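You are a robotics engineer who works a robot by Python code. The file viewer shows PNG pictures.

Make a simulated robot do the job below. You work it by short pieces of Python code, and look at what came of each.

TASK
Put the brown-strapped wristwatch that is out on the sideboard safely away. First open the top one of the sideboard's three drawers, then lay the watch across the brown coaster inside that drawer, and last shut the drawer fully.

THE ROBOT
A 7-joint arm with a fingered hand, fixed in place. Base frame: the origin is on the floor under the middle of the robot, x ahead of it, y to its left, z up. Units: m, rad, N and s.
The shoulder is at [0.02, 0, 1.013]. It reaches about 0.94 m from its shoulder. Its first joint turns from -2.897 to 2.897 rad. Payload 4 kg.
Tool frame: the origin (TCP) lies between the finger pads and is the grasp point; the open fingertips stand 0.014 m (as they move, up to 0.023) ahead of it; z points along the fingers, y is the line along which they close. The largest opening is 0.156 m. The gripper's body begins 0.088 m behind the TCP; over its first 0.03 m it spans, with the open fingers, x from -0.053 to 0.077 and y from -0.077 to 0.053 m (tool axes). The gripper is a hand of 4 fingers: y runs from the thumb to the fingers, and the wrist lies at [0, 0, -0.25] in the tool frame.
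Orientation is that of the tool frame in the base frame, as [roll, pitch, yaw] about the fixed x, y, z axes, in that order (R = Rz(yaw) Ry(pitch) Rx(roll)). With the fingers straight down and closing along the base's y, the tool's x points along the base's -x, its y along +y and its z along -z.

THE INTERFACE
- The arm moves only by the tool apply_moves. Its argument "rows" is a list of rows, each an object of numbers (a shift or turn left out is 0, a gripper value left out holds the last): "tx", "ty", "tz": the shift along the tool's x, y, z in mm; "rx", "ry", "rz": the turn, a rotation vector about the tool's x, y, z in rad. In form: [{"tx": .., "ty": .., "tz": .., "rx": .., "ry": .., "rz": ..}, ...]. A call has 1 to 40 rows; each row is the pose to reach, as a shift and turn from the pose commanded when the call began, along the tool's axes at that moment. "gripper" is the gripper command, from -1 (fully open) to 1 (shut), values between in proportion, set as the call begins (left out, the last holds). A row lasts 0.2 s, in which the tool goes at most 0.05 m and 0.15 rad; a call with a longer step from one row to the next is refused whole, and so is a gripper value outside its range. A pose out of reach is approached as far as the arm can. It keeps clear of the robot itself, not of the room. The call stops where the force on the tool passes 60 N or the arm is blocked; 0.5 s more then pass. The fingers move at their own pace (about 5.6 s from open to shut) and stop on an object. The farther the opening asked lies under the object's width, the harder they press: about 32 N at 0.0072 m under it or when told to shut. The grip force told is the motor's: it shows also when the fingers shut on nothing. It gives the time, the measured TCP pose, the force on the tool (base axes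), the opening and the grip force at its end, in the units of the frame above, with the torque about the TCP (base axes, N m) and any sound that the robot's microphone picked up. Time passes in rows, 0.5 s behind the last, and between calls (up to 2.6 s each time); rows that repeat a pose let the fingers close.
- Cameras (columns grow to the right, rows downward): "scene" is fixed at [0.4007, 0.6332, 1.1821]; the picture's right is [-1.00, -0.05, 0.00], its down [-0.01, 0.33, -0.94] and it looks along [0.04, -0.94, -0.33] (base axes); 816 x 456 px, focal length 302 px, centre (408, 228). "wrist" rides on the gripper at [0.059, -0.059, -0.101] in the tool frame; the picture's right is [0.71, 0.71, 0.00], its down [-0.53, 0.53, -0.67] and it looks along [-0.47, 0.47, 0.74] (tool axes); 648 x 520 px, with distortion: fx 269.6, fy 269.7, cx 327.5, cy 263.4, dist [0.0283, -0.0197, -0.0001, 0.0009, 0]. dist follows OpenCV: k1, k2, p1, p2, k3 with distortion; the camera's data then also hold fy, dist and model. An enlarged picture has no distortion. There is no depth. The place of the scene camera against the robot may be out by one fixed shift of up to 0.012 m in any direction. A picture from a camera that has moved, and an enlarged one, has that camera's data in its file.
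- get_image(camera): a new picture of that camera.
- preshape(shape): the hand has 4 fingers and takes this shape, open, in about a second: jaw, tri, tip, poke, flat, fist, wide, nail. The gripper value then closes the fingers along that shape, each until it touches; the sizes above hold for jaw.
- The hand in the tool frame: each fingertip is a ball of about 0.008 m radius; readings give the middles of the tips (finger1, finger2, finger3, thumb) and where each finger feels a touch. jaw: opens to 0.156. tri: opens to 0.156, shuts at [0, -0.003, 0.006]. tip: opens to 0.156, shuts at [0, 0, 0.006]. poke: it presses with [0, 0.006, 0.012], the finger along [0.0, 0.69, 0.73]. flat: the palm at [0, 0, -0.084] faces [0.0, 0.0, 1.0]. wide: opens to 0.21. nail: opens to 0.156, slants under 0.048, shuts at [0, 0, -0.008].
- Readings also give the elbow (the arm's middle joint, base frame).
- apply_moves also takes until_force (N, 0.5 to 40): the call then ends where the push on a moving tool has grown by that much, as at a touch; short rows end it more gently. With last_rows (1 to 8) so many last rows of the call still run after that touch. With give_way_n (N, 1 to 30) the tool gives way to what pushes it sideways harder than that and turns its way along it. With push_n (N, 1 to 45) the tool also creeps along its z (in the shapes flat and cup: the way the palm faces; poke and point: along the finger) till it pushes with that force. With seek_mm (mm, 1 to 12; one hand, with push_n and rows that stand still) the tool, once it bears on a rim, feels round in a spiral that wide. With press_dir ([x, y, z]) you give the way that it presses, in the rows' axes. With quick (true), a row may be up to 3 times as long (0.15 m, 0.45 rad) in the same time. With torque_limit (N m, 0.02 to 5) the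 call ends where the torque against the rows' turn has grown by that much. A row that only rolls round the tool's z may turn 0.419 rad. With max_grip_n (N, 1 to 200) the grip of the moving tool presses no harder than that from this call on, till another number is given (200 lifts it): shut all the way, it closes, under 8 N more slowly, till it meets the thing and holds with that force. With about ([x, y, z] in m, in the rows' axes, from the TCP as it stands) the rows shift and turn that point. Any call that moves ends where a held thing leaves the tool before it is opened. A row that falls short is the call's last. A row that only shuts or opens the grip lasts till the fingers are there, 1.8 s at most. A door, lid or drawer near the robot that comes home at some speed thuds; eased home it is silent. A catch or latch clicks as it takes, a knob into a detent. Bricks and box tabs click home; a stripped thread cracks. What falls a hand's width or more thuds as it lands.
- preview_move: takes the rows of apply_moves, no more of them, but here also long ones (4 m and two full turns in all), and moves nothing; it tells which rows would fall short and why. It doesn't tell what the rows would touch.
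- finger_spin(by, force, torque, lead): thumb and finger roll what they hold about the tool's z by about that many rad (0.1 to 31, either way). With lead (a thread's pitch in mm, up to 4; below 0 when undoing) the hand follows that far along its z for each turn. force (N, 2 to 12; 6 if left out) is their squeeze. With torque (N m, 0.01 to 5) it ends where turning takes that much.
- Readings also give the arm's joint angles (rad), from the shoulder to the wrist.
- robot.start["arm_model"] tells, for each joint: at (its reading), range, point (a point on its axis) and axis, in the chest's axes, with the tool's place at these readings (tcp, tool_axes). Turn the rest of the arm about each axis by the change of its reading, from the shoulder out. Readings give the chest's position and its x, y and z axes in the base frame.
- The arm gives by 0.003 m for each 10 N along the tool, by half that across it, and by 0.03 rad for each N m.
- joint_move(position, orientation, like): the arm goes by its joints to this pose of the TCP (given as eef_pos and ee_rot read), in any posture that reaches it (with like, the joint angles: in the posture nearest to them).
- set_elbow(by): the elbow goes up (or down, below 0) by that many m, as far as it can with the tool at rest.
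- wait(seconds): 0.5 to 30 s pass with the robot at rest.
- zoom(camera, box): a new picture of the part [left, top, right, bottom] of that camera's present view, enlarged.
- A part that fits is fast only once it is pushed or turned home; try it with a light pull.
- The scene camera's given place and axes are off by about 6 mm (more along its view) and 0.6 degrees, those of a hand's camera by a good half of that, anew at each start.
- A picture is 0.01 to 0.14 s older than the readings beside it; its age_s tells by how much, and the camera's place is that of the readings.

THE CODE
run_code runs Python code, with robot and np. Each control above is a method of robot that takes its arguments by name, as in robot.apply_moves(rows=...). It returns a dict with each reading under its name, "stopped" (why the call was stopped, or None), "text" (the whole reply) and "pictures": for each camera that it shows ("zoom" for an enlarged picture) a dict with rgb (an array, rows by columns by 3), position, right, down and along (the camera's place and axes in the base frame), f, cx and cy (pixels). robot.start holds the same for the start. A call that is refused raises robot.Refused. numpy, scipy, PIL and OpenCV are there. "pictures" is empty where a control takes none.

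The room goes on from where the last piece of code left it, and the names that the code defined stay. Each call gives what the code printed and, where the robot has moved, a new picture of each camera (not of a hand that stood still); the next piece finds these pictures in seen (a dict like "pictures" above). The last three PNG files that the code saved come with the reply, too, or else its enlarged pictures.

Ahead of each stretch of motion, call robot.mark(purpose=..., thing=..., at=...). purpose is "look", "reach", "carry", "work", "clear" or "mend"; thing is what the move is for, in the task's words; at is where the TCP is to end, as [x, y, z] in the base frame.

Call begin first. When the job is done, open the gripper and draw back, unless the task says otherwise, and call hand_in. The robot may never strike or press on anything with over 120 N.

Request:
begin()

```text
The code runs in /workdir/runs/start0.
clock: 0.0
eef_pos: [0.2503, -0.4133, 1.0138]
ee_rot: [3.14, 0.001, 3.14]
wrist_force: [0.4, -0.1, 0.6]
moment: [0.0, 0.02, 0.04]
gripper_width: 0.1562
gripper_force: 0.1
shape: jaw
fingertips: [[0.0856, -0.0001, 0.0065], [-0.0002, 0.0861, 0.0063], [-0.0851, -0.0003, 0.0064], [0.0, -0.0859, 0.0058]]
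joint angles: [0.072, 0.609, -1.398, 1.597, -2.538, -1.45, 0.056]
elbow: [0.209, -0.0493, 1.2746]
chest position: [0.0, -0.0006, 1.0122]
chest axes: [[1.0, 0.0004, 0.0], [-0.0004, 1.0, 0.0], [0.0, 0.0, 1.0]]
at 0 s; pictures: scene, wrist
```

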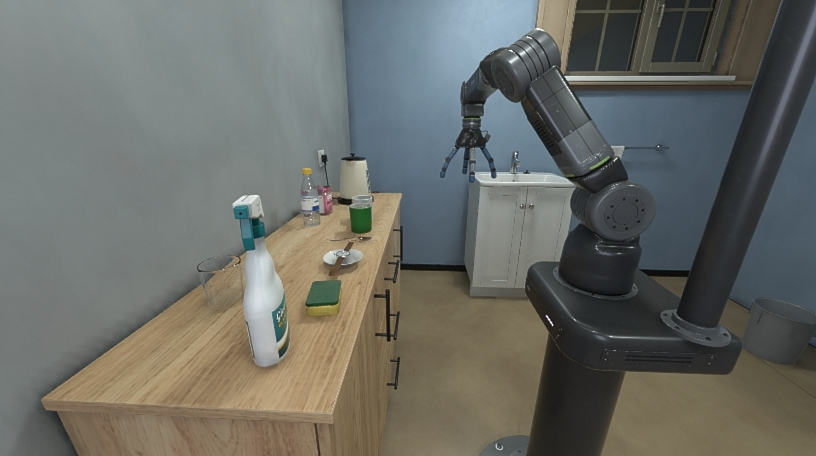

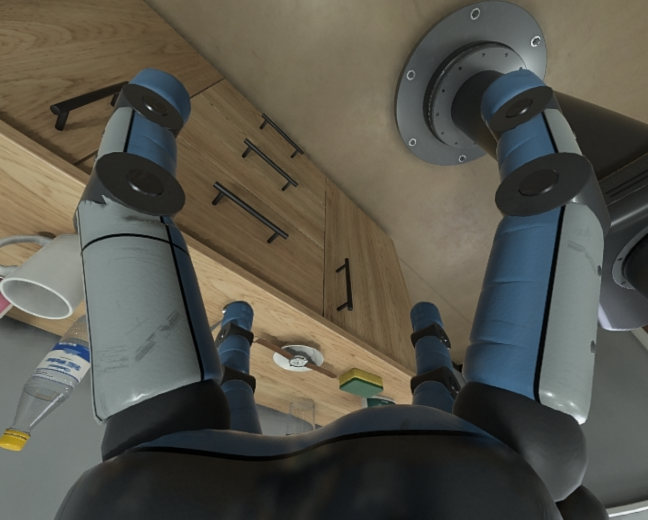

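```python
import json
print(robot.start.keys())
for k,v in robot.start.items():
    if k not in('pictures',): print(k, v)
for c,p in robot.start['pictures'].items():
    print(c,{k:(v if k!='rgb' else v.shape) for k,v in p.items()})
z1=robot.zoom(camera='scene',box=[300,210,420,300])
z2=robot.zoom(camera='scene',box=[340,200,460,400])
z3=robot.zoom(camera='wrist',box=[230,310,390,410])
print(z1['text'])
```

```text
dict_keys(['stopped', 'text', 'clock', 'eef_pos', 'ee_rot', 'wrist_force', 'moment', 'gripper_width', 'gripper_force', 'shape', 'fingertips', 'joint angles', 'elbow', 'chest position', 'chest axes', 'pictures', 'arm_model'])
stopped None
text clock: 0.0
eef_pos: [0.2503, -0.4133, 1.0138]
ee_rot: [3.14, 0.001, 3.14]
wrist_force: [0.4, -0.1, 0.6]
moment: [0.0, 0.02, 0.04]
gripper_width: 0.1562
gripper_force: 0.1
shape: jaw
fingertips: [[0.0856, -0.0001, 0.0065], [-0.0002, 0.0861, 0.0063], [-0.0851, -0.0003, 0.0064], [0.0, -0.0859, 0.0058]]
joint angles: [0.072, 0.609, -1.398, 1.597, -2.538, -1.45, 0.056]
elbow: [0.209, -0.0493, 1.2746]
chest position: [0.0, -0.0006, 1.0122]
chest axes: [[1.0, 0.0004, 0.0], [-0.0004, 1.0, 0.0], [0.0, 0.0, 1.0]]
clock 0.0
eef_pos [0.2503, -0.4133, 1.0138]
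ee_rot [3.14, 0.001, 3.14]
wrist_force [0.4, -0.1, 0.6]
moment [0.0, 0.02, 0.04]
gripper_width 0.1562
gripper_force 0.1
shape jaw
fingertips [[0.0856, -0.0001, 0.0065], [-0.0002, 0.0861, 0.0063], [-0.0851, -0.0003, 0.0064], [0.0, -0.0859, 0.0058]]
joint angles [0.072, 0.609, -1.398, 1.597, -2.538, -1.45, 0.056]
elbow [0.209, -0.0493, 1.2746]
chest position [0.0, -0.0006, 1.0122]
chest axes [[1.0, 0.0004, 0.0], [-0.0004, 1.0, 0.0], [0.0, 0.0, 1.0]]
arm_model {'at': [0.07121, 0.60912, -1.39783, 1.59698, -2.53771, -1.45054, 0.0555], 'range': [[-2.86234, 2.86234], [-1.46608, 2.05949], [-2.56563, 2.56563], [0.03491, 2.56563], [-2.86234, 2.86234], [-2.00713, 0.95993], [-3.00197, 3.00197]], 'point': [[0.02, 0.0, -0.1647], [0.02, 0.0, 0.0], [0.0758, -0.004, 0.0801], [0.2085, -0.0503, 0.2634], [0.2363, -0.1683, 0.2799], [0.2501, -0.4139, 0.2502], [0.2501, -0.4139, 0.1802]], 'axis': [[0.0, 0.0, -1.0], [0.0712, 0.9975, 0.0], [0.5707, -0.0407, 0.8201], [0.8181, 0.1141, -0.5636], [0.0556, -0.9912, -0.1199], [-0.9984, -0.056, -0.0001], [0.0001, -0.0001, -1.0]], 'slides': [False, False, False, False, False, False, False], 'tcp': [0.2501, -0.4139, -0.0001], 'tool_axes': [[-1.0, -0.0005, -0.0001], [-0.0005, 1.0, -0.0001], [0.0001, -0.0001, -1.0]]}
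scene {'position': array([0.4007, 0.6332, 1.1821]), 'right': array([-0.999 , -0.0451,  0.    ]), 'down': array([-0.0149,  0.3294, -0.9441]), 'along': array([ 0.0425, -0.9431, -0.3298]), 'f': 301.7, 'cx': 408.0, 'cy': 228.0, 'age_s': 0.07, 'rgb': (456, 816, 3)}
wrist {'position': array([ 0.1919, -0.4722,  1.1135]), 'right': array([-0.7076,  0.7066, -0.    ]), 'down': array([0.5254, 0.5262, 0.6687]), 'along': array([ 0.4725,  0.4733, -0.7436]), 'f': 269.6, 'cx': 327.5, 'cy': 263.4, 'fy': 269.7, 'dist': array([ 0.0283, -0.0197, -0.0001,  0.0009,  0.    ]), 'model': 'radial', 'age_s': 0.091, 'rgb': (520, 648, 3)}
5.07 times; it has an f, cx and cy of its own
at 0 s; pictures: 002_zoom.png, 003_zoom.png, 004_zoom.png
```

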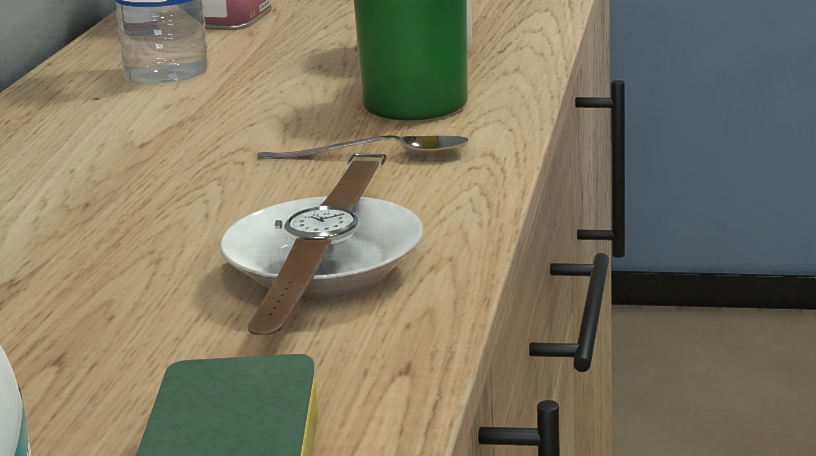

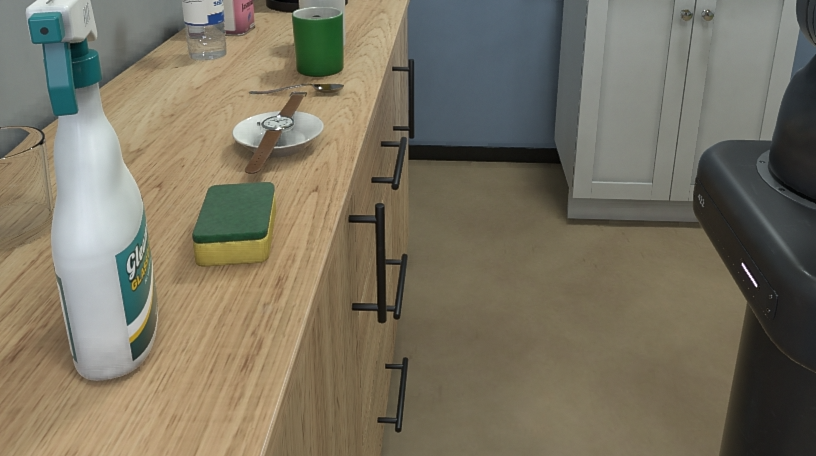

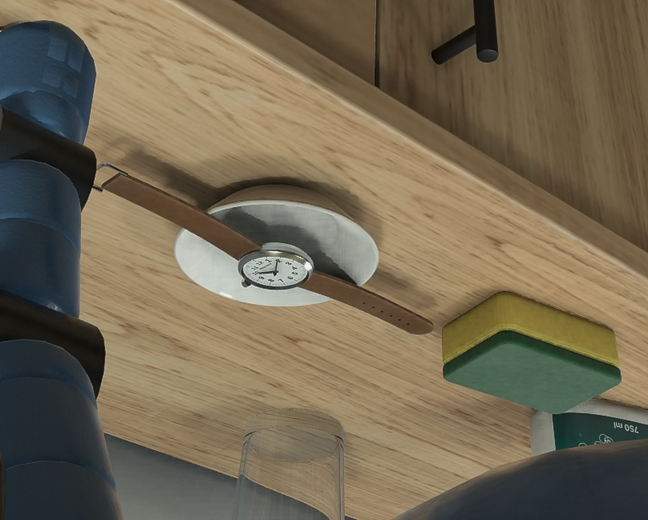

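```python
import cv2
from PIL import Image
from scipy.spatial.transform import Rotation as Rot
def ray(p,u,v):
    f=p['f'];fy=p.get('fy',f)
    if 'dist' in p and p['dist'] is not None:
        K=np.array([[f,0,p['cx']],[0,fy,p['cy']],[0,0,1]])
        x,y=cv2.undistortPoints(np.array([[[u,v]]],float),K,np.array(p['dist']))[0,0]
    else:
        x=(u-p['cx'])/f;y=(v-p['cy'])/fy
    d=np.array(p['along'])+x*np.array(p['right'])+y*np.array(p['down'])
    return np.array(p['position'],float),d/np.linalg.norm(d)
def tri(*rs):
    A=np.zeros((3,3));b=np.zeros(3)
    for o,d in rs:
        M=np.eye(3)-np.outer(d,d);A+=M;b+=M@o
    X=np.linalg.solve(A,b)
    return X,[float(np.linalg.norm((np.eye(3)-np.outer(d,d))@(X-o))) for o,d in rs]
def onz(r,z):
    o,d=r;return o+d*(z-o[2])/d[2]
def proj(p,X):
    X=np.array(X,float)-np.array(p['position'])
    c=np.array([X@p['right'],X@p['down'],X@p['along']])
    f=p['f'];fy=p.get('fy',f)
    if 'dist' in p and p['dist'] is not None:
        K=np.array([[f,0,p['cx']],[0,fy,p['cy']],[0,0,1]])
        return cv2.projectPoints(c.reshape(1,1,3),np.zeros(3),np.zeros(3),K,np.array(p['dist']))[0].ravel()
    return np.array([p['cx']+f*c[0]/c[2],p['cy']+fy*c[1]/c[2]])
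np.set_printoptions(precision=4,suppress=True)
Z1=z1['pictures']['zoom'];Z2=z2['pictures']['zoom'];Z3=z3['pictures']['zoom']
print({k:v for k,v in Z3.items() if k!='rgb'})
Z4=robot.zoom(camera='wrist',box=[190,150,320,260])['pictures']['zoom']
Z5=robot.zoom(camera='wrist',box=[140,60,440,340])['pictures']['zoom']
Z6=robot.zoom(camera='wrist',box=[260,330,340,390])['pictures']['zoom']
```

```text
{'position': array([ 0.1919, -0.4722,  1.1135]), 'right': array([-0.7076,  0.7066, -0.    ]), 'down': array([0.5254, 0.5262, 0.6687]), 'along': array([ 0.4725,  0.4733, -0.7436]), 'f': 1094.8, 'cx': 394.6, 'cy': -130.3, 'age_s': 0.091}
at 0 s; pictures: 005_zoom.png, 006_zoom.png, 007_zoom.png
```

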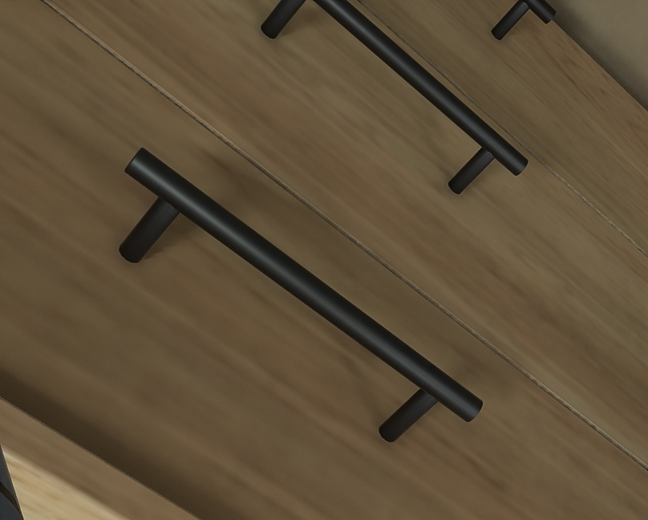

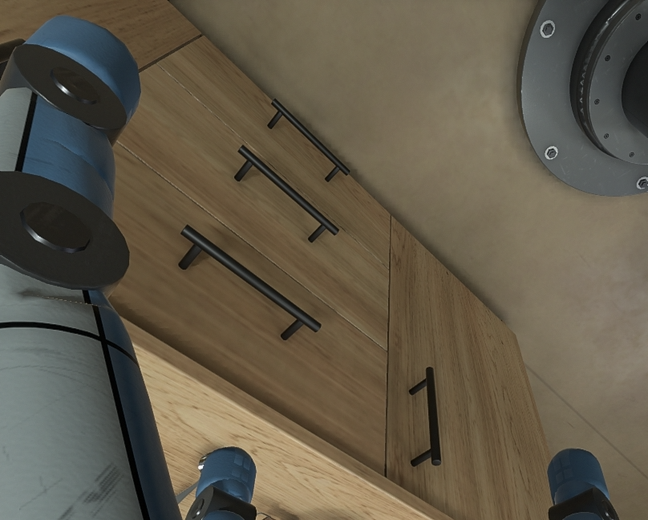

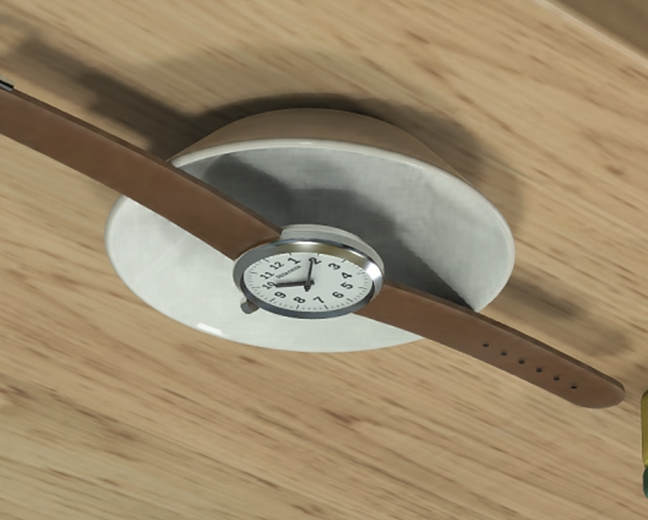

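```python
print('bar far end (y-)',tri(ray(Z1,601,258),ray(Z4,134,160)))
print('bar near end (y+)',tri(ray(Z1,582,365),ray(Z4,476,411)))
print('post foot far',tri(ray(Z1,551,269),ray(Z4,128,254)))
print('post foot near',tri(ray(Z1,530,349),ray(Z4,386,434)))
print('watch centre',tri(ray(Z1,322,219),ray(Z6,308,284)))
print('strap tip',tri(ray(Z1,263,333),ray(Z6,622,397)))
print('buckle strap end',tri(ray(Z1,366,161),ray(Z3,113,181)))
print('crown',tri(ray(Z1,279,224),ray(Z6,249,307)))
print('door handle top',tri(ray(Z1,548,405),ray(Z3,487,56)))
print('door handle top post foot',tri(ray(Z1,480,435),ray(Z3,437,57)))
print('2nd bar ends',tri(ray(Z2,404,256),ray(Z5,241,149)),tri(ray(Z2,397,316),ray(Z5,337,232)))
print('3rd bar ends',tri(ray(Z2,406,359),ray(Z5,274,101)),tri(ray(Z2,398,429),ray(Z5,348,173)))
```

```text
bar far end (y-) (array([ 0.4891, -0.4604,  0.659 ]), [0.0007441237273334498, 0.0007441237273334535])
bar near end (y+) (array([ 0.4895, -0.2935,  0.6576]), [0.0006125893209686633, 0.0006125893209687597])
post foot far (array([ 0.5271, -0.4415,  0.658 ]), [0.000317589981256016, 0.0003175899812559677])
post foot near (array([ 0.5279, -0.3139,  0.6577]), [0.0006498415426655552, 0.0006498415426656019])
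watch centre (array([ 0.6169, -0.1367,  0.8323]), [0.002936783284999971, 0.002936783285000098])
strap tip (array([ 0.6164, -0.0193,  0.8237]), [0.003647832770790599, 0.0036478327707905427])
buckle strap end (array([ 0.6159, -0.241 ,  0.8251]), [0.0029695465561400502, 0.0029695465561397827])
crown (array([ 0.6414, -0.1363,  0.8292]), [0.002622732074622392, 0.0026227320746222884])
door handle top (array([ 0.4904, -0.1029,  0.74  ]), [0.0005628728303037354, 0.0005628728303038152])
door handle top post foot (array([ 0.5282, -0.1022,  0.7198]), [0.0012672080602457898, 0.001267208060245862])
2nd bar ends (array([ 0.4908, -0.4585,  0.419 ]), [0.0007077328106016506, 0.0007077328106016449]) (array([ 0.4898, -0.2925,  0.4192]), [0.000571980637665162, 0.0005719806376650676])
3rd bar ends (array([ 0.4893, -0.458 ,  0.1798]), [0.0007182460005345841, 0.000718246000534598]) (array([ 0.4911, -0.2916,  0.1789]), [0.0008484681776959015, 0.0008484681776958941])
at 0 s; pictures: none, as the robot has not moved
```

```python
def onx(r,x):
    o,d=r;return o+d*(x-o[0])/d[0]
W0=robot.start['pictures']['wrist'];S0=robot.start['pictures']['scene']
for uv in [(387,349),(386,472),(388,268),(390,217),(203,35),(160,63),(118,143)]:
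    print(uv,onx(ray(Z5,*uv),0.528))
print('W0',onx(ray(W0,75,165),0.528))
# dish rim
for uv in [(106,235),(514,245),(310,139),(320,351)]:
    print('rim',onz(ray(Z6,*uv),0.822))
for uv in [(221,245),(423,230),(322,197),(330,280)]:
    print('rimS',onz(ray(Z1,*uv),0.822))
for uv in [(233,275),(384,275),(310,240),(310,318)]:
    print('case',onz(ray(Z6,*uv),0.832))
# sponge corners
print('sponge',tri(ray(Z1,310,355),ray(Z3,508,330)))
print('sponge2',tri(ray(Z1,172,364),ray(Z3,444,374)))
# top edge
for uv in [(447,455),(592,0)]:
    for z in (0.79,0.80,0.81): print('edge S',z,onz(ray(Z1,*uv),z))
for uv in [(183,0),(647,281)]:
    for z in (0.79,0.80,0.81): print('edge W',z,onz(ray(Z3,*uv),z))
Z7=robot.zoom(camera='scene',box=[420,60,520,200])['pictures']['zoom']
Z8=robot.zoom(camera='scene',box=[280,140,420,250])['pictures']['zoom']
Z9=robot.zoom(camera='scene',box=[315,232,375,282])['pictures']['zoom']
```

```text
(387, 349) [ 0.528  -0.1493  0.5339]
(386, 472) [ 0.528  -0.1479  0.7573]
(388, 268) [ 0.528  -0.1499  0.2994]
(390, 217) [ 0.528  -0.1465  0.0792]
(203, 35) [ 0.528  -0.6051  0.064 ]
(160, 63) [ 0.528  -0.602   0.2892]
(118, 143) [ 0.528  -0.5585  0.538 ]
W0 [ 0.528  -0.6062  0.7614]
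rim [ 0.6448 -0.1806  0.822 ]
rim [ 0.5734 -0.1021  0.822 ]
rim [ 0.5724 -0.1734  0.822 ]
rim [ 0.6532 -0.0997  0.822 ]
rimS [ 0.6738 -0.1274  0.822 ]
rimS [ 0.5656 -0.1524  0.822 ]
rimS [ 0.6345 -0.1967  0.822 ]
rimS [ 0.6028 -0.0871  0.822 ]
case [ 0.6222 -0.1552  0.832 ]
case [ 0.5948 -0.1278  0.832 ]
case [ 0.5949 -0.1528  0.832 ]
case [ 0.6254 -0.1263  0.832 ]
sponge (array([0.5847, 0.0086, 0.8269]), [0.005177193154390503, 0.00517719315439043])
sponge2 (array([0.6463, 0.0217, 0.8284]), [0.004223287597533901, 0.004223287597534092])
edge S 0.79 [0.5226 0.026  0.79  ]
edge S 0.8 [0.5195 0.0414 0.8   ]
edge S 0.81 [0.5164 0.0569 0.81  ]
edge S 0.79 [ 0.5184 -0.7446  0.79  ]
edge S 0.8 [ 0.5154 -0.7095  0.8   ]
edge S 0.81 [ 0.5124 -0.6744  0.81  ]
edge W 0.79 [ 0.5192 -0.2776  0.79  ]
edge W 0.8 [ 0.5091 -0.2837  0.8   ]
edge W 0.81 [ 0.499  -0.2897  0.81  ]
edge W 0.79 [0.5248 0.0757 0.79  ]
edge W 0.8 [0.5146 0.0587 0.8   ]
edge W 0.81 [0.5043 0.0418 0.81  ]
at 0 s; pictures: 008_zoom.png, 009_zoom.png, 010_zoom.png
```

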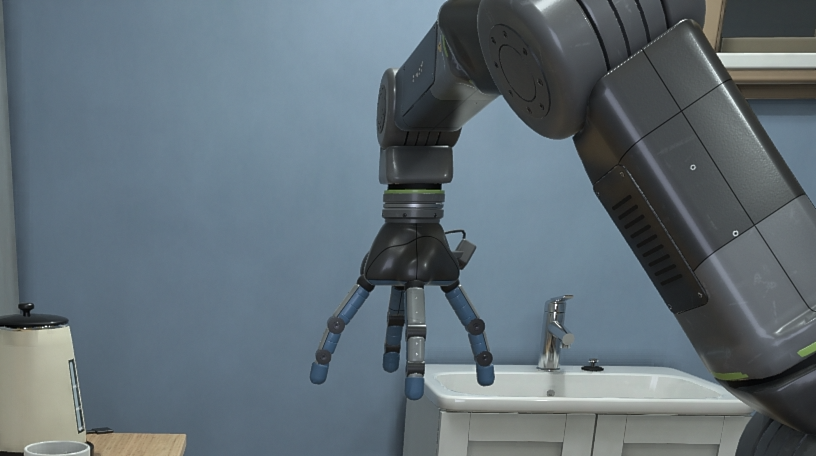

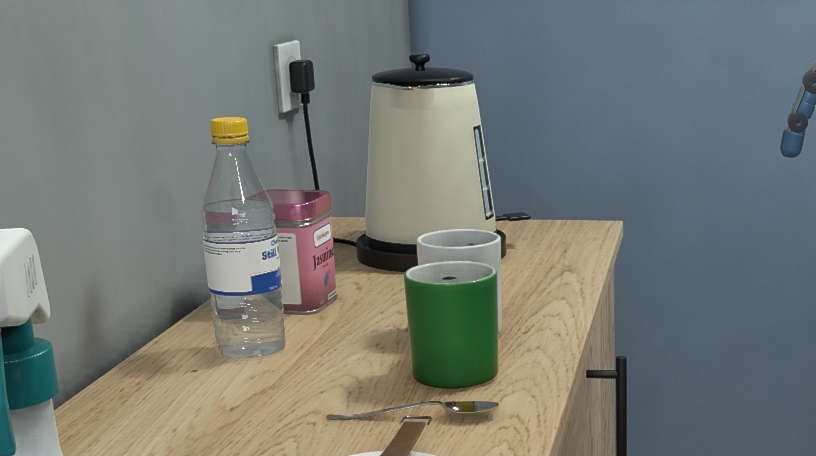

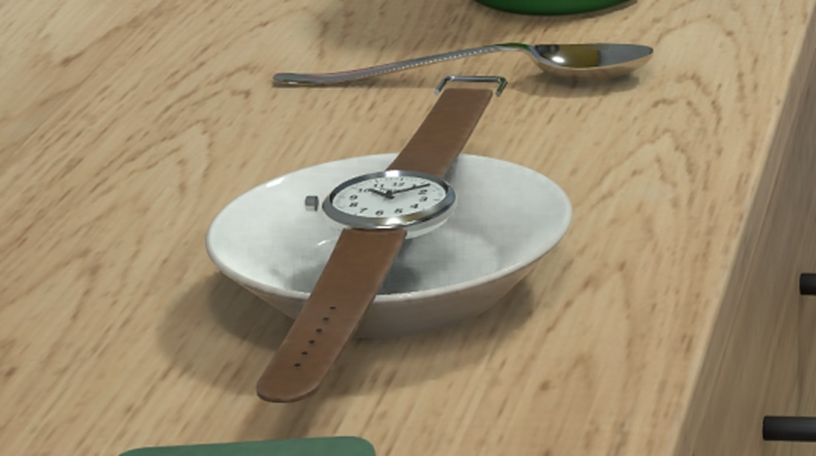

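```python
def RofE(e): return Rot.from_euler('xyz',e).as_matrix()
st=robot.start
P=np.array(st['eef_pos']);R=RofE(st['ee_rot'])
for t in st['fingertips']:
    X=P+R@np.array(t);print(X,proj(Z7,X),proj(W0,X))
im=Z7['rgb'].copy()
im=cv2.resize(im[300:420,290:520],None,fx=4,fy=4,interpolation=cv2.INTER_CUBIC)
for t in st['fingertips']:
    X=P+R@np.array(t);u,v=proj(Z7,X);r=0.008*Z7['f']/((X-Z7['position'])@Z7['along'])
    cv2.circle(im,(int((u-290)*4),int((v-300)*4)),int(r*4),(255,0,0),1)
Image.fromarray(im).save('a.png')
im=cv2.resize(W0['rgb'],None,fx=2,fy=2,interpolation=cv2.INTER_CUBIC)
def sphere_outline(p,X,r):
    d=X-p['position'];d/=np.linalg.norm(d);a=np.cross(d,[0.3,0.2,1]);a/=np.linalg.norm(a);b=np.cross(d,a)
    return np.array([proj(p,X+r*(np.cos(t)*a+np.sin(t)*b)) for t in np.linspace(0,2*np.pi,40)])
for t in st['fingertips']:
    X=P+R@np.array(t)
    cv2.polylines(im,[(sphere_outline(W0,X,0.008)*2).astype(np.int32)],True,(255,0,0),1)
Image.fromarray(im).save('b.png')

R0=np.diag([-1.,1,-1])
Rdown=Rot.from_euler('z',np.pi/4).as_matrix()@R0
def Rtilt(deg): # tool z this many degrees below the horizontal +x
    return Rot.from_euler('y',-np.radians(90-deg)).as_matrix()@Rdown
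print(Rtilt(20))
def rows_for(poses,P0,R0_):
    rows=[]
    for p,r in poses:
        t=R0_.T@(np.array(p)-P0)*1000;w=Rot.from_matrix(R0_.T@r).as_rotvec()
        rows.append(dict(tx=float(t[0]),ty=float(t[1]),tz=float(t[2]),rx=float(w[0]),ry=float(w[1]),rz=float(w[2])))
    return rows
def ease(n):
    s=np.arange(1,n+1)/n;return 0.5-0.5*np.cos(np.pi*s)
def bez(cp,s):
    cp=[np.array(c,float) for c in cp]
    while len(cp)>1: cp=[a*(1-s)+b*s for a,b in zip(cp[:-1],cp[1:])]
    return cp[0]
def slerp(Ra,Rb,s): return Ra@Rot.from_rotvec(s*Rot.from_matrix(Ra.T@Rb).as_rotvec()).as_matrix()
def path(cp,Ra,Rb,n): return [(bez(cp,s),slerp(Ra,Rb,s)) for s in ease(n)]
for tilt in (0,15,30):
    Rh=Rtilt(tilt);G=np.array([0.492,-0.377,0.658]);pre=G-0.07*Rh[:,2]
    ps=path([P,[0.27,-0.39,0.75],pre],R,Rh,18)+[(G,Rh)]+[(G-[d,0,0],Rh) for d in np.arange(0.04,0.33,0.04)]
    print(tilt,robot.preview_move(rows=rows_for(ps,P,R))['text'])
```

```text
[ 0.1647 -0.4133  1.0072] [474.8968 379.9331] [504.1671 105.8226]
[ 0.2506 -0.3272  1.0076] [404.5491 393.7502] [421.7381 319.6867]
[ 0.3354 -0.4137  1.0075] [312.1397 378.3687] [234.0776 318.1565]
[ 0.2502 -0.4992  1.0079] [383.0277 366.0405] [151.8654 105.2171]
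[[-0.2418 -0.2418  0.9397]
 [-0.7071  0.7071  0.    ]
 [-0.6645 -0.6645 -0.342 ]]
0 every row is in reach
fingertips at the last pose, as now bent (base frame): [[0.178, -0.439, 0.597], [0.177, -0.318, 0.596], [0.177, -0.317, 0.718], [0.178, -0.439, 0.718]]
15 every row is in reach
fingertips at the last pose, as now bent (base frame): [[0.162, -0.439, 0.597], [0.161, -0.318, 0.597], [0.193, -0.317, 0.714], [0.193, -0.439, 0.715]]
30 every row is in reach
fingertips at the last pose, as now bent (base frame): [[0.146, -0.439, 0.602], [0.146, -0.318, 0.602], [0.207, -0.317, 0.707], [0.207, -0.439, 0.707]]
at 0 s; pictures: scene, wrist, a.png, b.png
```

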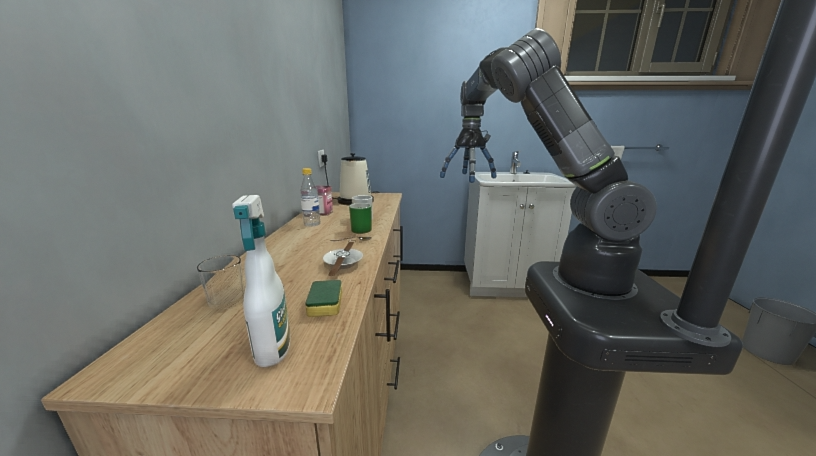

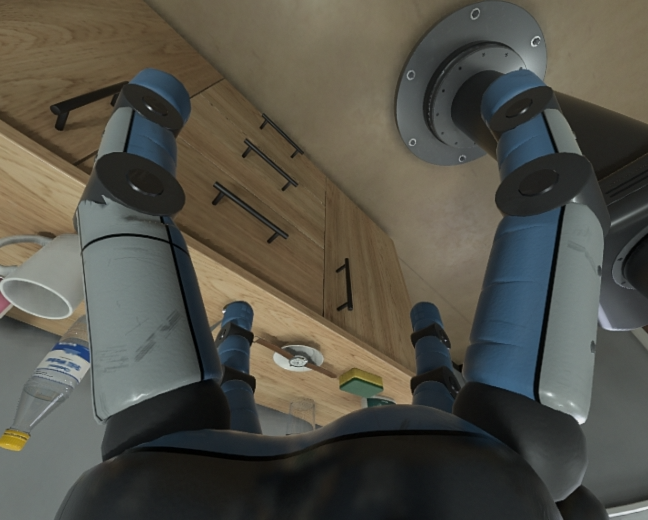

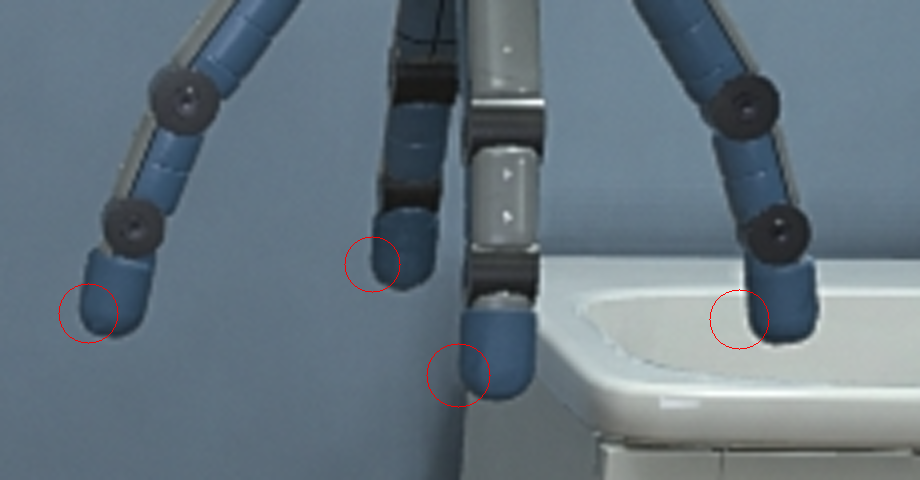

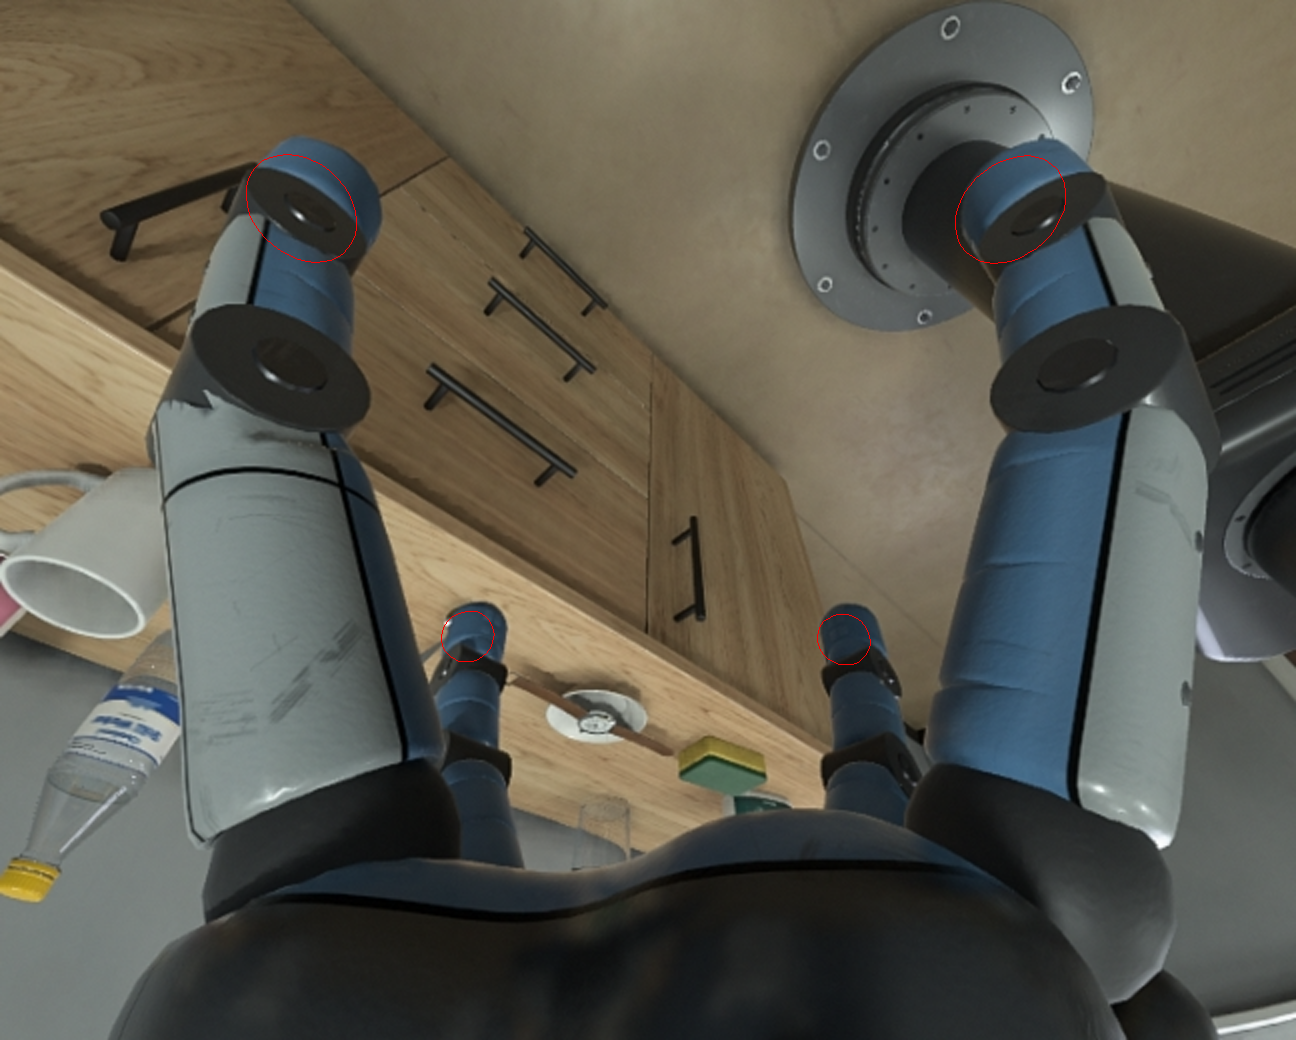

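```python
CP=np.array([0.2503,-0.4133,1.0138]);CR=RofE(st['ee_rot'])
def gv(w): return float(1-2*w/0.156)
def go(poses,show=True,**kw):
    global CP,CR,last
    r=robot.apply_moves(rows=rows_for(poses,CP,CR),**kw)
    last=r
    if r['stopped'] is None:
        CP=np.array(poses[-1][0],float);CR=poses[-1][1]
    else:
        CP=np.array(r['eef_pos']);CR=RofE(r['ee_rot'])
    if show:
        print(r['text']);print('cmd',CP,'err',np.array(r['eef_pos'])-CP,Rot.from_matrix(RofE(r['ee_rot'])@CR.T).as_rotvec())
    return r
Rh=Rtilt(15);G=np.array([0.497,-0.377,0.657]);pre=G-0.06*Rh[:,2]
robot.mark(purpose='reach',thing='handle of the top drawer',at=G.tolist())
r=go(path([CP,[0.28,-0.40,0.85],pre-0.10*Rh[:,2],pre],CR,Rh,18),gripper=gv(0.062))
```

```text
clock: 4.2
eef_pos: [0.4379, -0.3777, 0.6716]
ee_rot: [-1.93, 0.75, -1.822]
wrist_force: [-0.3, 0.7, 0.5]
moment: [0.01, -0.01, -0.02]
gripper_width: 0.0624
gripper_force: 0.2
shape: jaw
fingertips: [[0.0391, 0.0004, 0.0057], [-0.0004, 0.0388, 0.0057], [-0.0397, -0.0002, 0.0062], [-0.0004, -0.0394, 0.0058]]
joint angles: [0.787, 1.285, -0.36, 1.747, -0.922, -1.506, -2.044]
elbow: [0.238, -0.2385, 1.0713]
joints allow a turn about the tool's z of: [5.236, -1.745]
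chest position: [0.0, -0.0006, 1.0122]
chest axes: [[1.0, 0.0, 0.0], [0.0, 1.0, 0.0], [0.0, 0.0, 1.0]]
cmd [ 0.439  -0.377   0.6725] err [-0.0011 -0.0007 -0.0009] [-0.0024 -0.0017  0.    ]
at 4 s; pictures: scene, wrist
```

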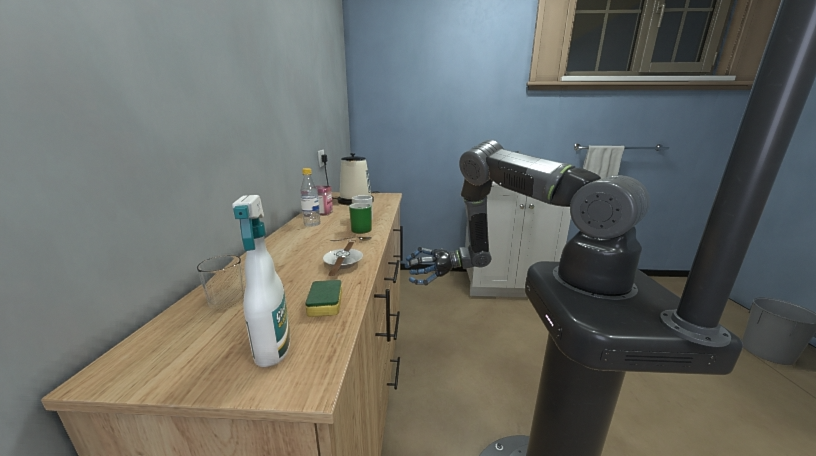

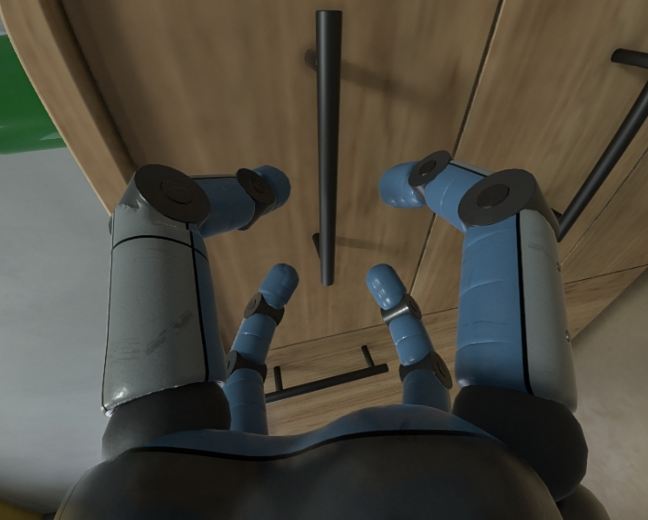

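```python
W1=seen['wrist'];S1=seen['scene']
ZA=robot.zoom(camera='scene',box=[380,235,470,300])['pictures']['zoom']
print(tri(ray(W1,328.5,12),ray(Z4,134,160)))
print(tri(ray(W1,327.5,283),ray(Z4,476,411)))
print(tri(ray(W1,315.5,237),ray(Z4,386,434)))
print(tri(ray(W1,328.5,12),ray(Z1,601,258)))
print(tri(ray(W1,327.5,283),ray(Z1,582,365)))
def overlay(p,r,name,scale=1,extra=[]):
    im=cv2.resize(p['rgb'],None,fx=scale,fy=scale,interpolation=cv2.INTER_CUBIC)
    P=np.array(r['eef_pos']);R=RofE(r['ee_rot'])
    for t in r['fingertips']:
        cv2.polylines(im,[(sphere_outline(p,P+R@np.array(t),0.008)*scale).astype(np.int32)],True,(255,0,0),1)
    for e in extra:
        cv2.polylines(im,[(np.array([proj(p,X) for X in e])*scale).astype(np.int32)],False,(0,255,0),1)
    Image.fromarray(im).save(name)
overlay(ZA,last,'a.png',1.5);overlay(W1,last,'b.png',2)
```

```text
(array([ 0.4892, -0.4617,  0.6573]), [0.0014838248363352026, 0.0014838248363353312])
(array([ 0.4921, -0.2938,  0.6554]), [0.002120151221676721, 0.0021201512216768173])
(array([ 0.5297, -0.3153,  0.6567]), [0.0024296486329829195, 0.002429648632982827])
(array([ 0.4898, -0.4634,  0.6575]), [0.0004912318019294613, 0.0004912318019296472])
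(array([ 0.4908, -0.2977,  0.6562]), [0.0006002109241101662, 0.000600210924110173])
at 4 s; pictures: a.png, b.png
```

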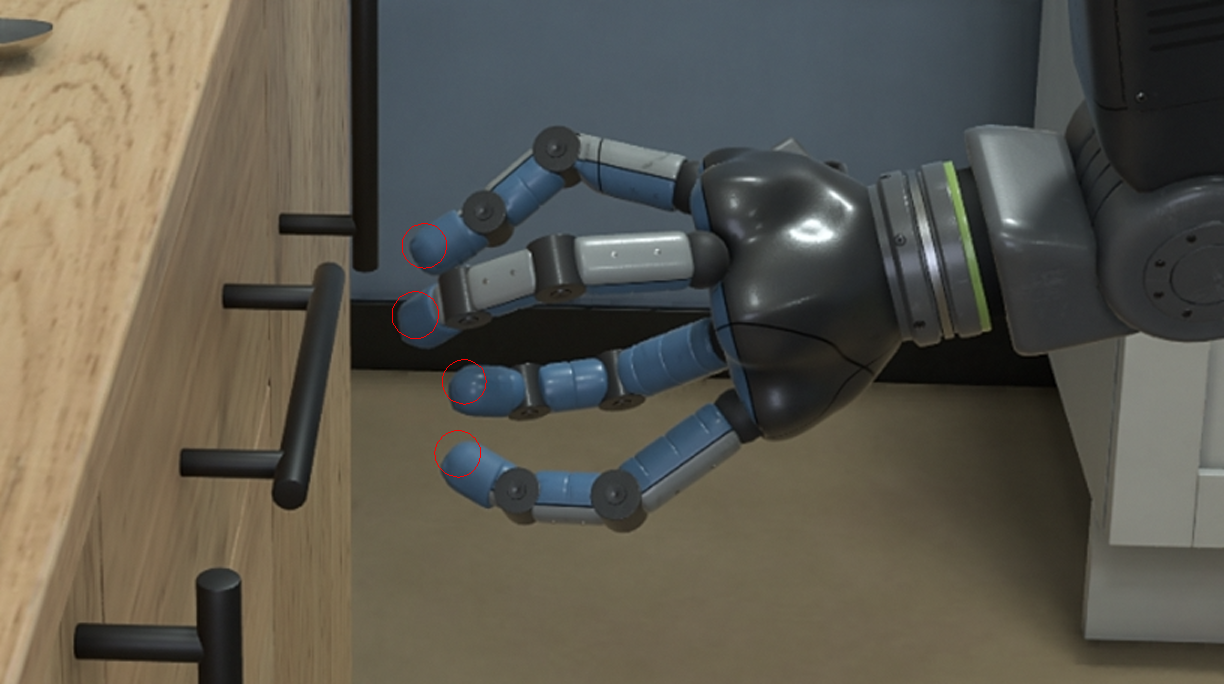

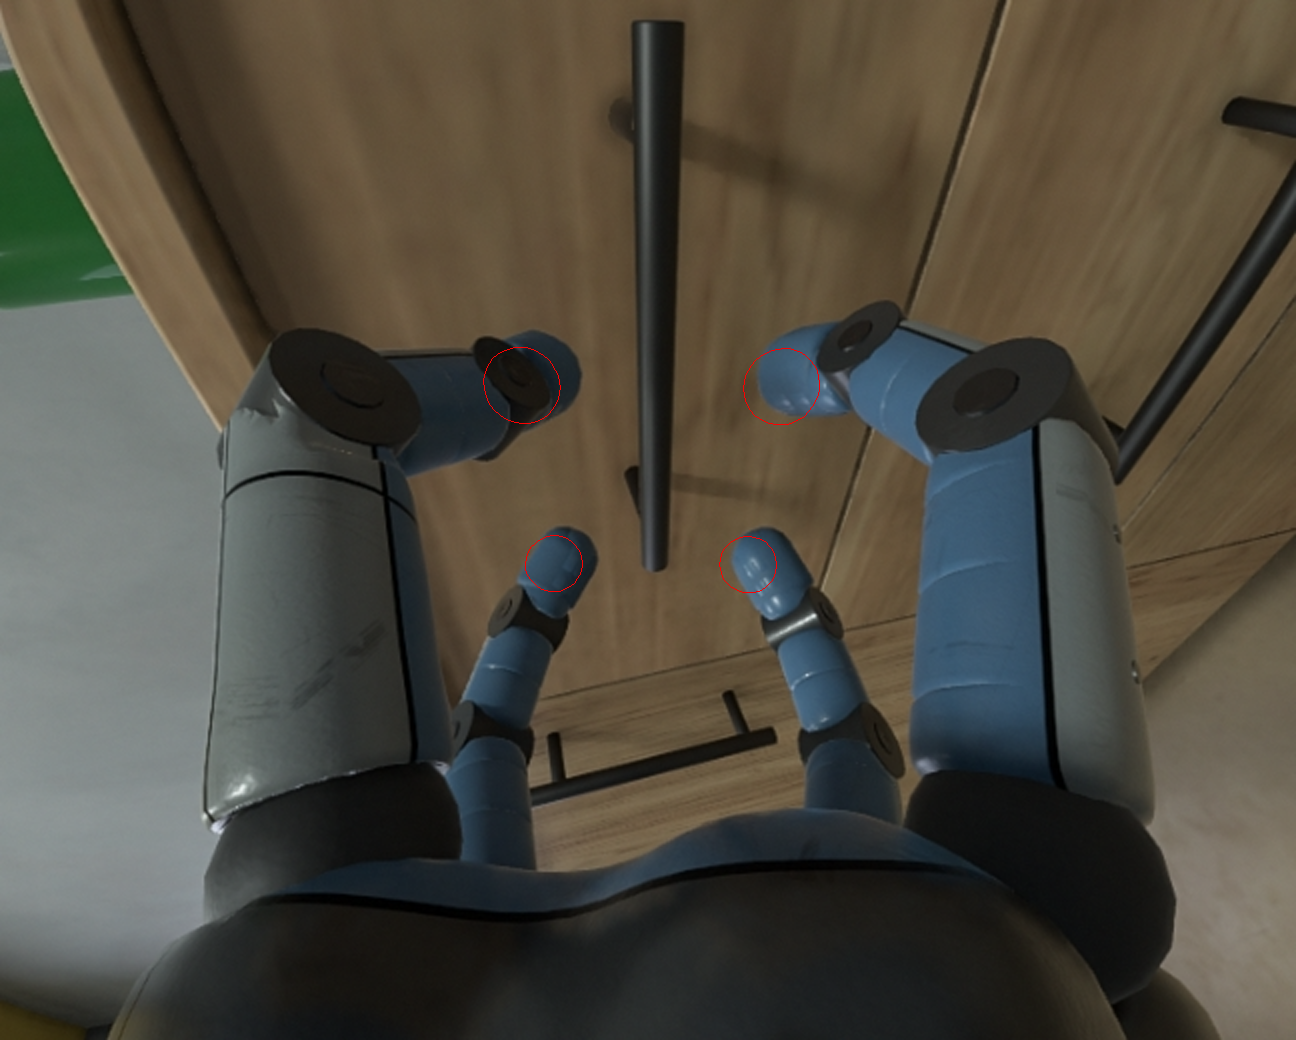

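```python
G=np.array([0.4985,-0.378,0.6575])
r=go(path([CP,G],CR,Rh,6),gripper=gv(0.045))
r=go([(G,Rh)]*2,gripper=1.0)
ZB=robot.zoom(camera='scene',box=[370,240,440,295])['pictures']['zoom']
```

```text
clock: 5.9
eef_pos: [0.498, -0.3797, 0.6577]
ee_rot: [-1.93, 0.75, -1.822]
wrist_force: [-0.9, 0.0, 0.5]
moment: [-0.02, 0.0, 0.0]
gripper_width: 0.0456
gripper_force: 0.0
shape: jaw
fingertips: [[0.0304, 0.0, 0.0064], [0.0002, 0.0299, 0.0059], [-0.0311, 0.0, 0.0056], [0.0004, -0.0302, 0.0066]]
joint angles: [0.737, 1.337, -0.307, 1.604, -0.859, -1.391, -1.995]
elbow: [0.2527, -0.2256, 1.0541]
joints allow a turn about the tool's z of: [5.236, -1.745]
chest position: [0.0, -0.0006, 1.0122]
chest axes: [[1.0, 0.0, 0.0], [0.0, 1.0, 0.0], [0.0, 0.0, 1.0]]
cmd [ 0.4985 -0.378   0.6575] err [-0.0005 -0.0017  0.0002] [-0.0024 -0.0017  0.    ]
clock: 8.8
eef_pos: [0.5038, -0.3791, 0.6559]
ee_rot: [-1.929, 0.748, -1.82]
wrist_force: [7.7, -0.8, 0.0]
mean force: [2.37, -0.35, 0.19]
moment: [-0.07, 0.0, 0.02]
gripper_width: 0.009
gripper_force: 31.9
shape: jaw
fingertips: [[0.0059, -0.0025, 0.0045], [-0.0018, 0.0059, 0.0035], [-0.0064, -0.002, 0.0042], [-0.0006, -0.011, 0.0041]]
joint angles: [0.733, 1.34, -0.305, 1.593, -0.855, -1.384, -1.993]
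elbow: [0.2534, -0.2266, 1.0539]
joints allow a turn about the tool's z of: [5.236, -1.745]
chest position: [0.0001, -0.0006, 1.0122]
chest axes: [[1.0, 0.0, -0.0001], [0.0, 1.0, 0.0], [0.0001, 0.0, 1.0]]
cmd [ 0.4985 -0.378   0.6575] err [ 0.0053 -0.0011 -0.0016] [-0.0045 -0.0019  0.0013]
at 9 s; pictures: scene, wrist, 020_zoom.png
```

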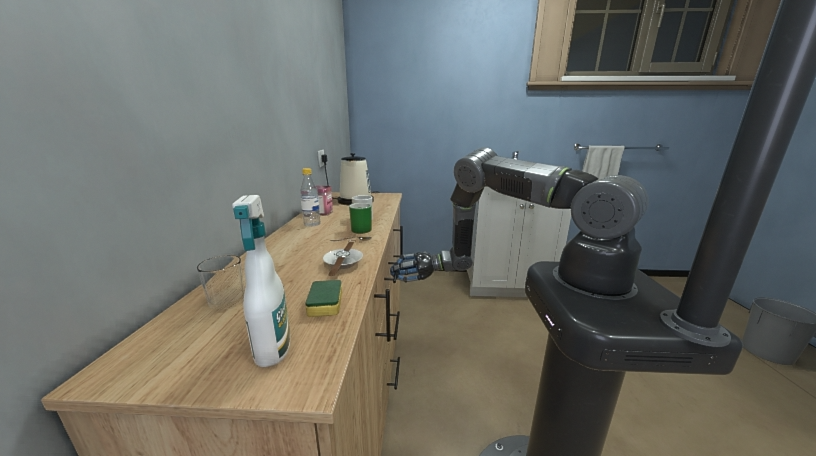

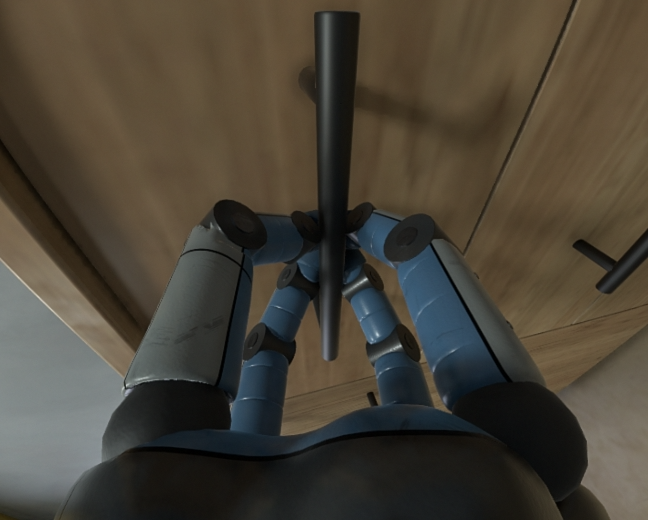

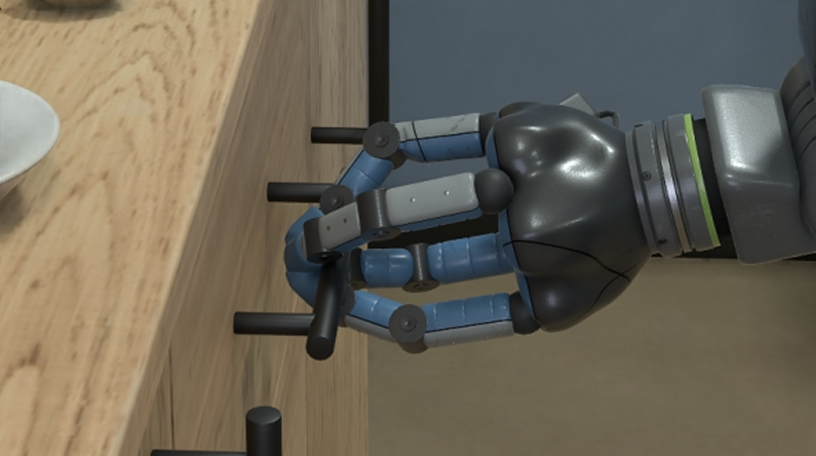

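```python
E=np.array([0.295,-0.378,0.6575])
robot.mark(purpose='work',thing='top drawer (pull open)',at=E.tolist())
r=go(path([CP,E],CR,Rh,17))
ZB=robot.zoom(camera='scene',box=[370,205,500,325])['pictures']['zoom']
```

```text
clock: 12.6
eef_pos: [0.2995, -0.3792, 0.6569]
ee_rot: [-1.927, 0.75, -1.815]
wrist_force: [11.9, -3.3, -0.4]
moment: [-0.08, 0.03, 0.04]
gripper_width: 0.0088
gripper_force: 31.5
shape: jaw
fingertips: [[0.0051, -0.0011, 0.005], [-0.0024, 0.0047, 0.0035], [-0.0051, -0.0008, 0.0042], [-0.0005, -0.01, 0.0027]]
joint angles: [0.942, 1.381, -0.504, 1.831, -1.065, -1.766, -2.157]
elbow: [0.1981, -0.2702, 1.0413]
joints allow a turn about the tool's z of: [5.236, -1.047]
chest position: [0.0002, -0.0007, 1.0122]
chest axes: [[1.0, 0.0, -0.0002], [0.0, 1.0, 0.0001], [0.0002, -0.0001, 1.0]]
cmd [ 0.295  -0.378   0.6575] err [ 0.0045 -0.0012 -0.0006] [-0.0029 -0.0038  0.005 ]
at 13 s; pictures: scene, wrist, 023_zoom.png
```

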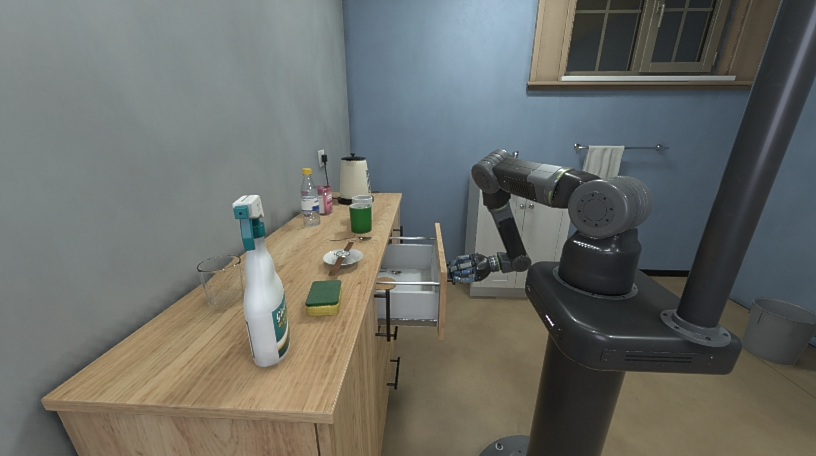

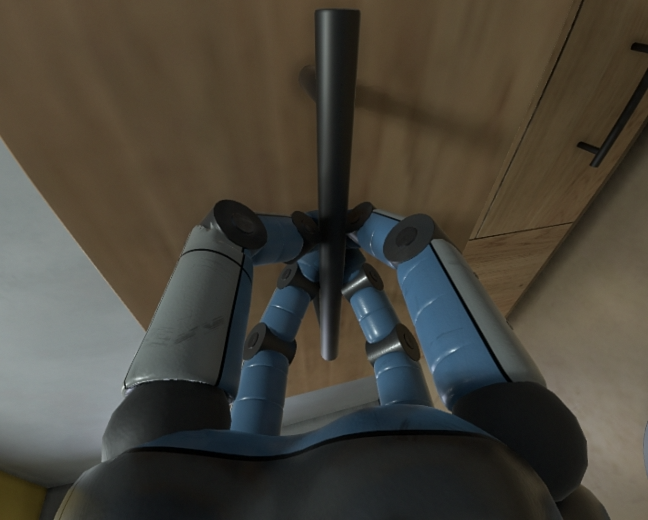

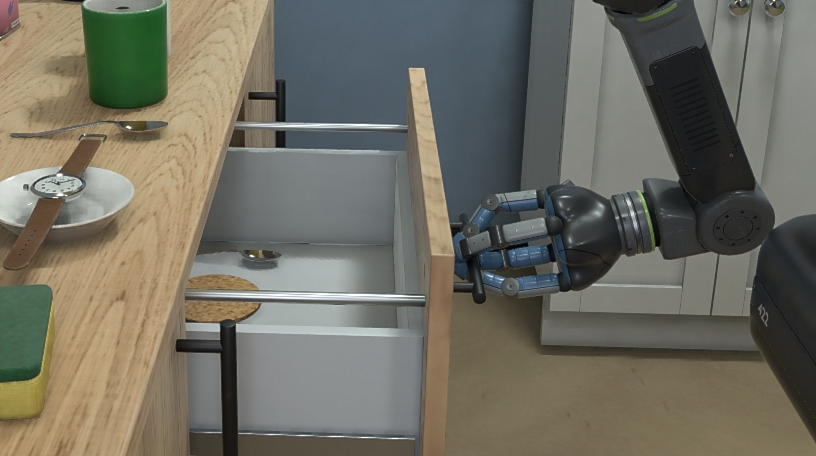

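```python
def ony(r,y):
    o,d=r;return o+d*(y-o[1])/d[1]
print('far floor corner',ony(ray(ZB,395,245),-0.575), ony(ray(ZB,395,245),-0.565))
print('far wall top',ony(ray(ZB,395,153),-0.57))
print('front top corners',ony(ray(ZB,410,68),-0.604),ony(ray(ZB,424,68),-0.604),ony(ray(ZB,432,255),-0.15),ony(ray(ZB,454,255),-0.15))
for z in (0.56,0.57,0.58):
    print(z,[onz(ray(ZB,*uv),z) for uv in [(214,298),(261,298),(218,275),(210,322)]])
print(robot.preview_move(rows=rows_for([(CP-[d,0,0],Rh) for d in np.arange(0.02,0.15,0.02)],CP,CR))['text'])
```

```text
far floor corner [ 0.3503 -0.575   0.5661] [ 0.3507 -0.565   0.5712]
far wall top [ 0.3535 -0.57    0.6843]
front top corners [ 0.3379 -0.604   0.7746] [ 0.3221 -0.604   0.7748] [ 0.3398 -0.15    0.775 ] [ 0.3232 -0.15    0.7754]
0.56 [array([ 0.5483, -0.4535,  0.56  ]), array([ 0.4977, -0.4558,  0.56  ]), array([ 0.55  , -0.5047,  0.56  ]), array([ 0.5465, -0.404 ,  0.56  ])]
0.57 [array([ 0.5459, -0.436 ,  0.57  ]), array([ 0.4961, -0.4383,  0.57  ]), array([ 0.5476, -0.4864,  0.57  ]), array([ 0.5442, -0.3874,  0.57  ])]
0.58 [array([ 0.5436, -0.4186,  0.58  ]), array([ 0.4946, -0.4208,  0.58  ]), array([ 0.5452, -0.4681,  0.58  ]), array([ 0.5418, -0.3707,  0.58  ])]
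every row is in reach
fingertips at the last pose, as now bent (base frame): [[0.159, -0.384, 0.654], [0.158, -0.375, 0.655], [0.159, -0.377, 0.66], [0.159, -0.386, 0.663]]
at 13 s; pictures: scene, wrist
```

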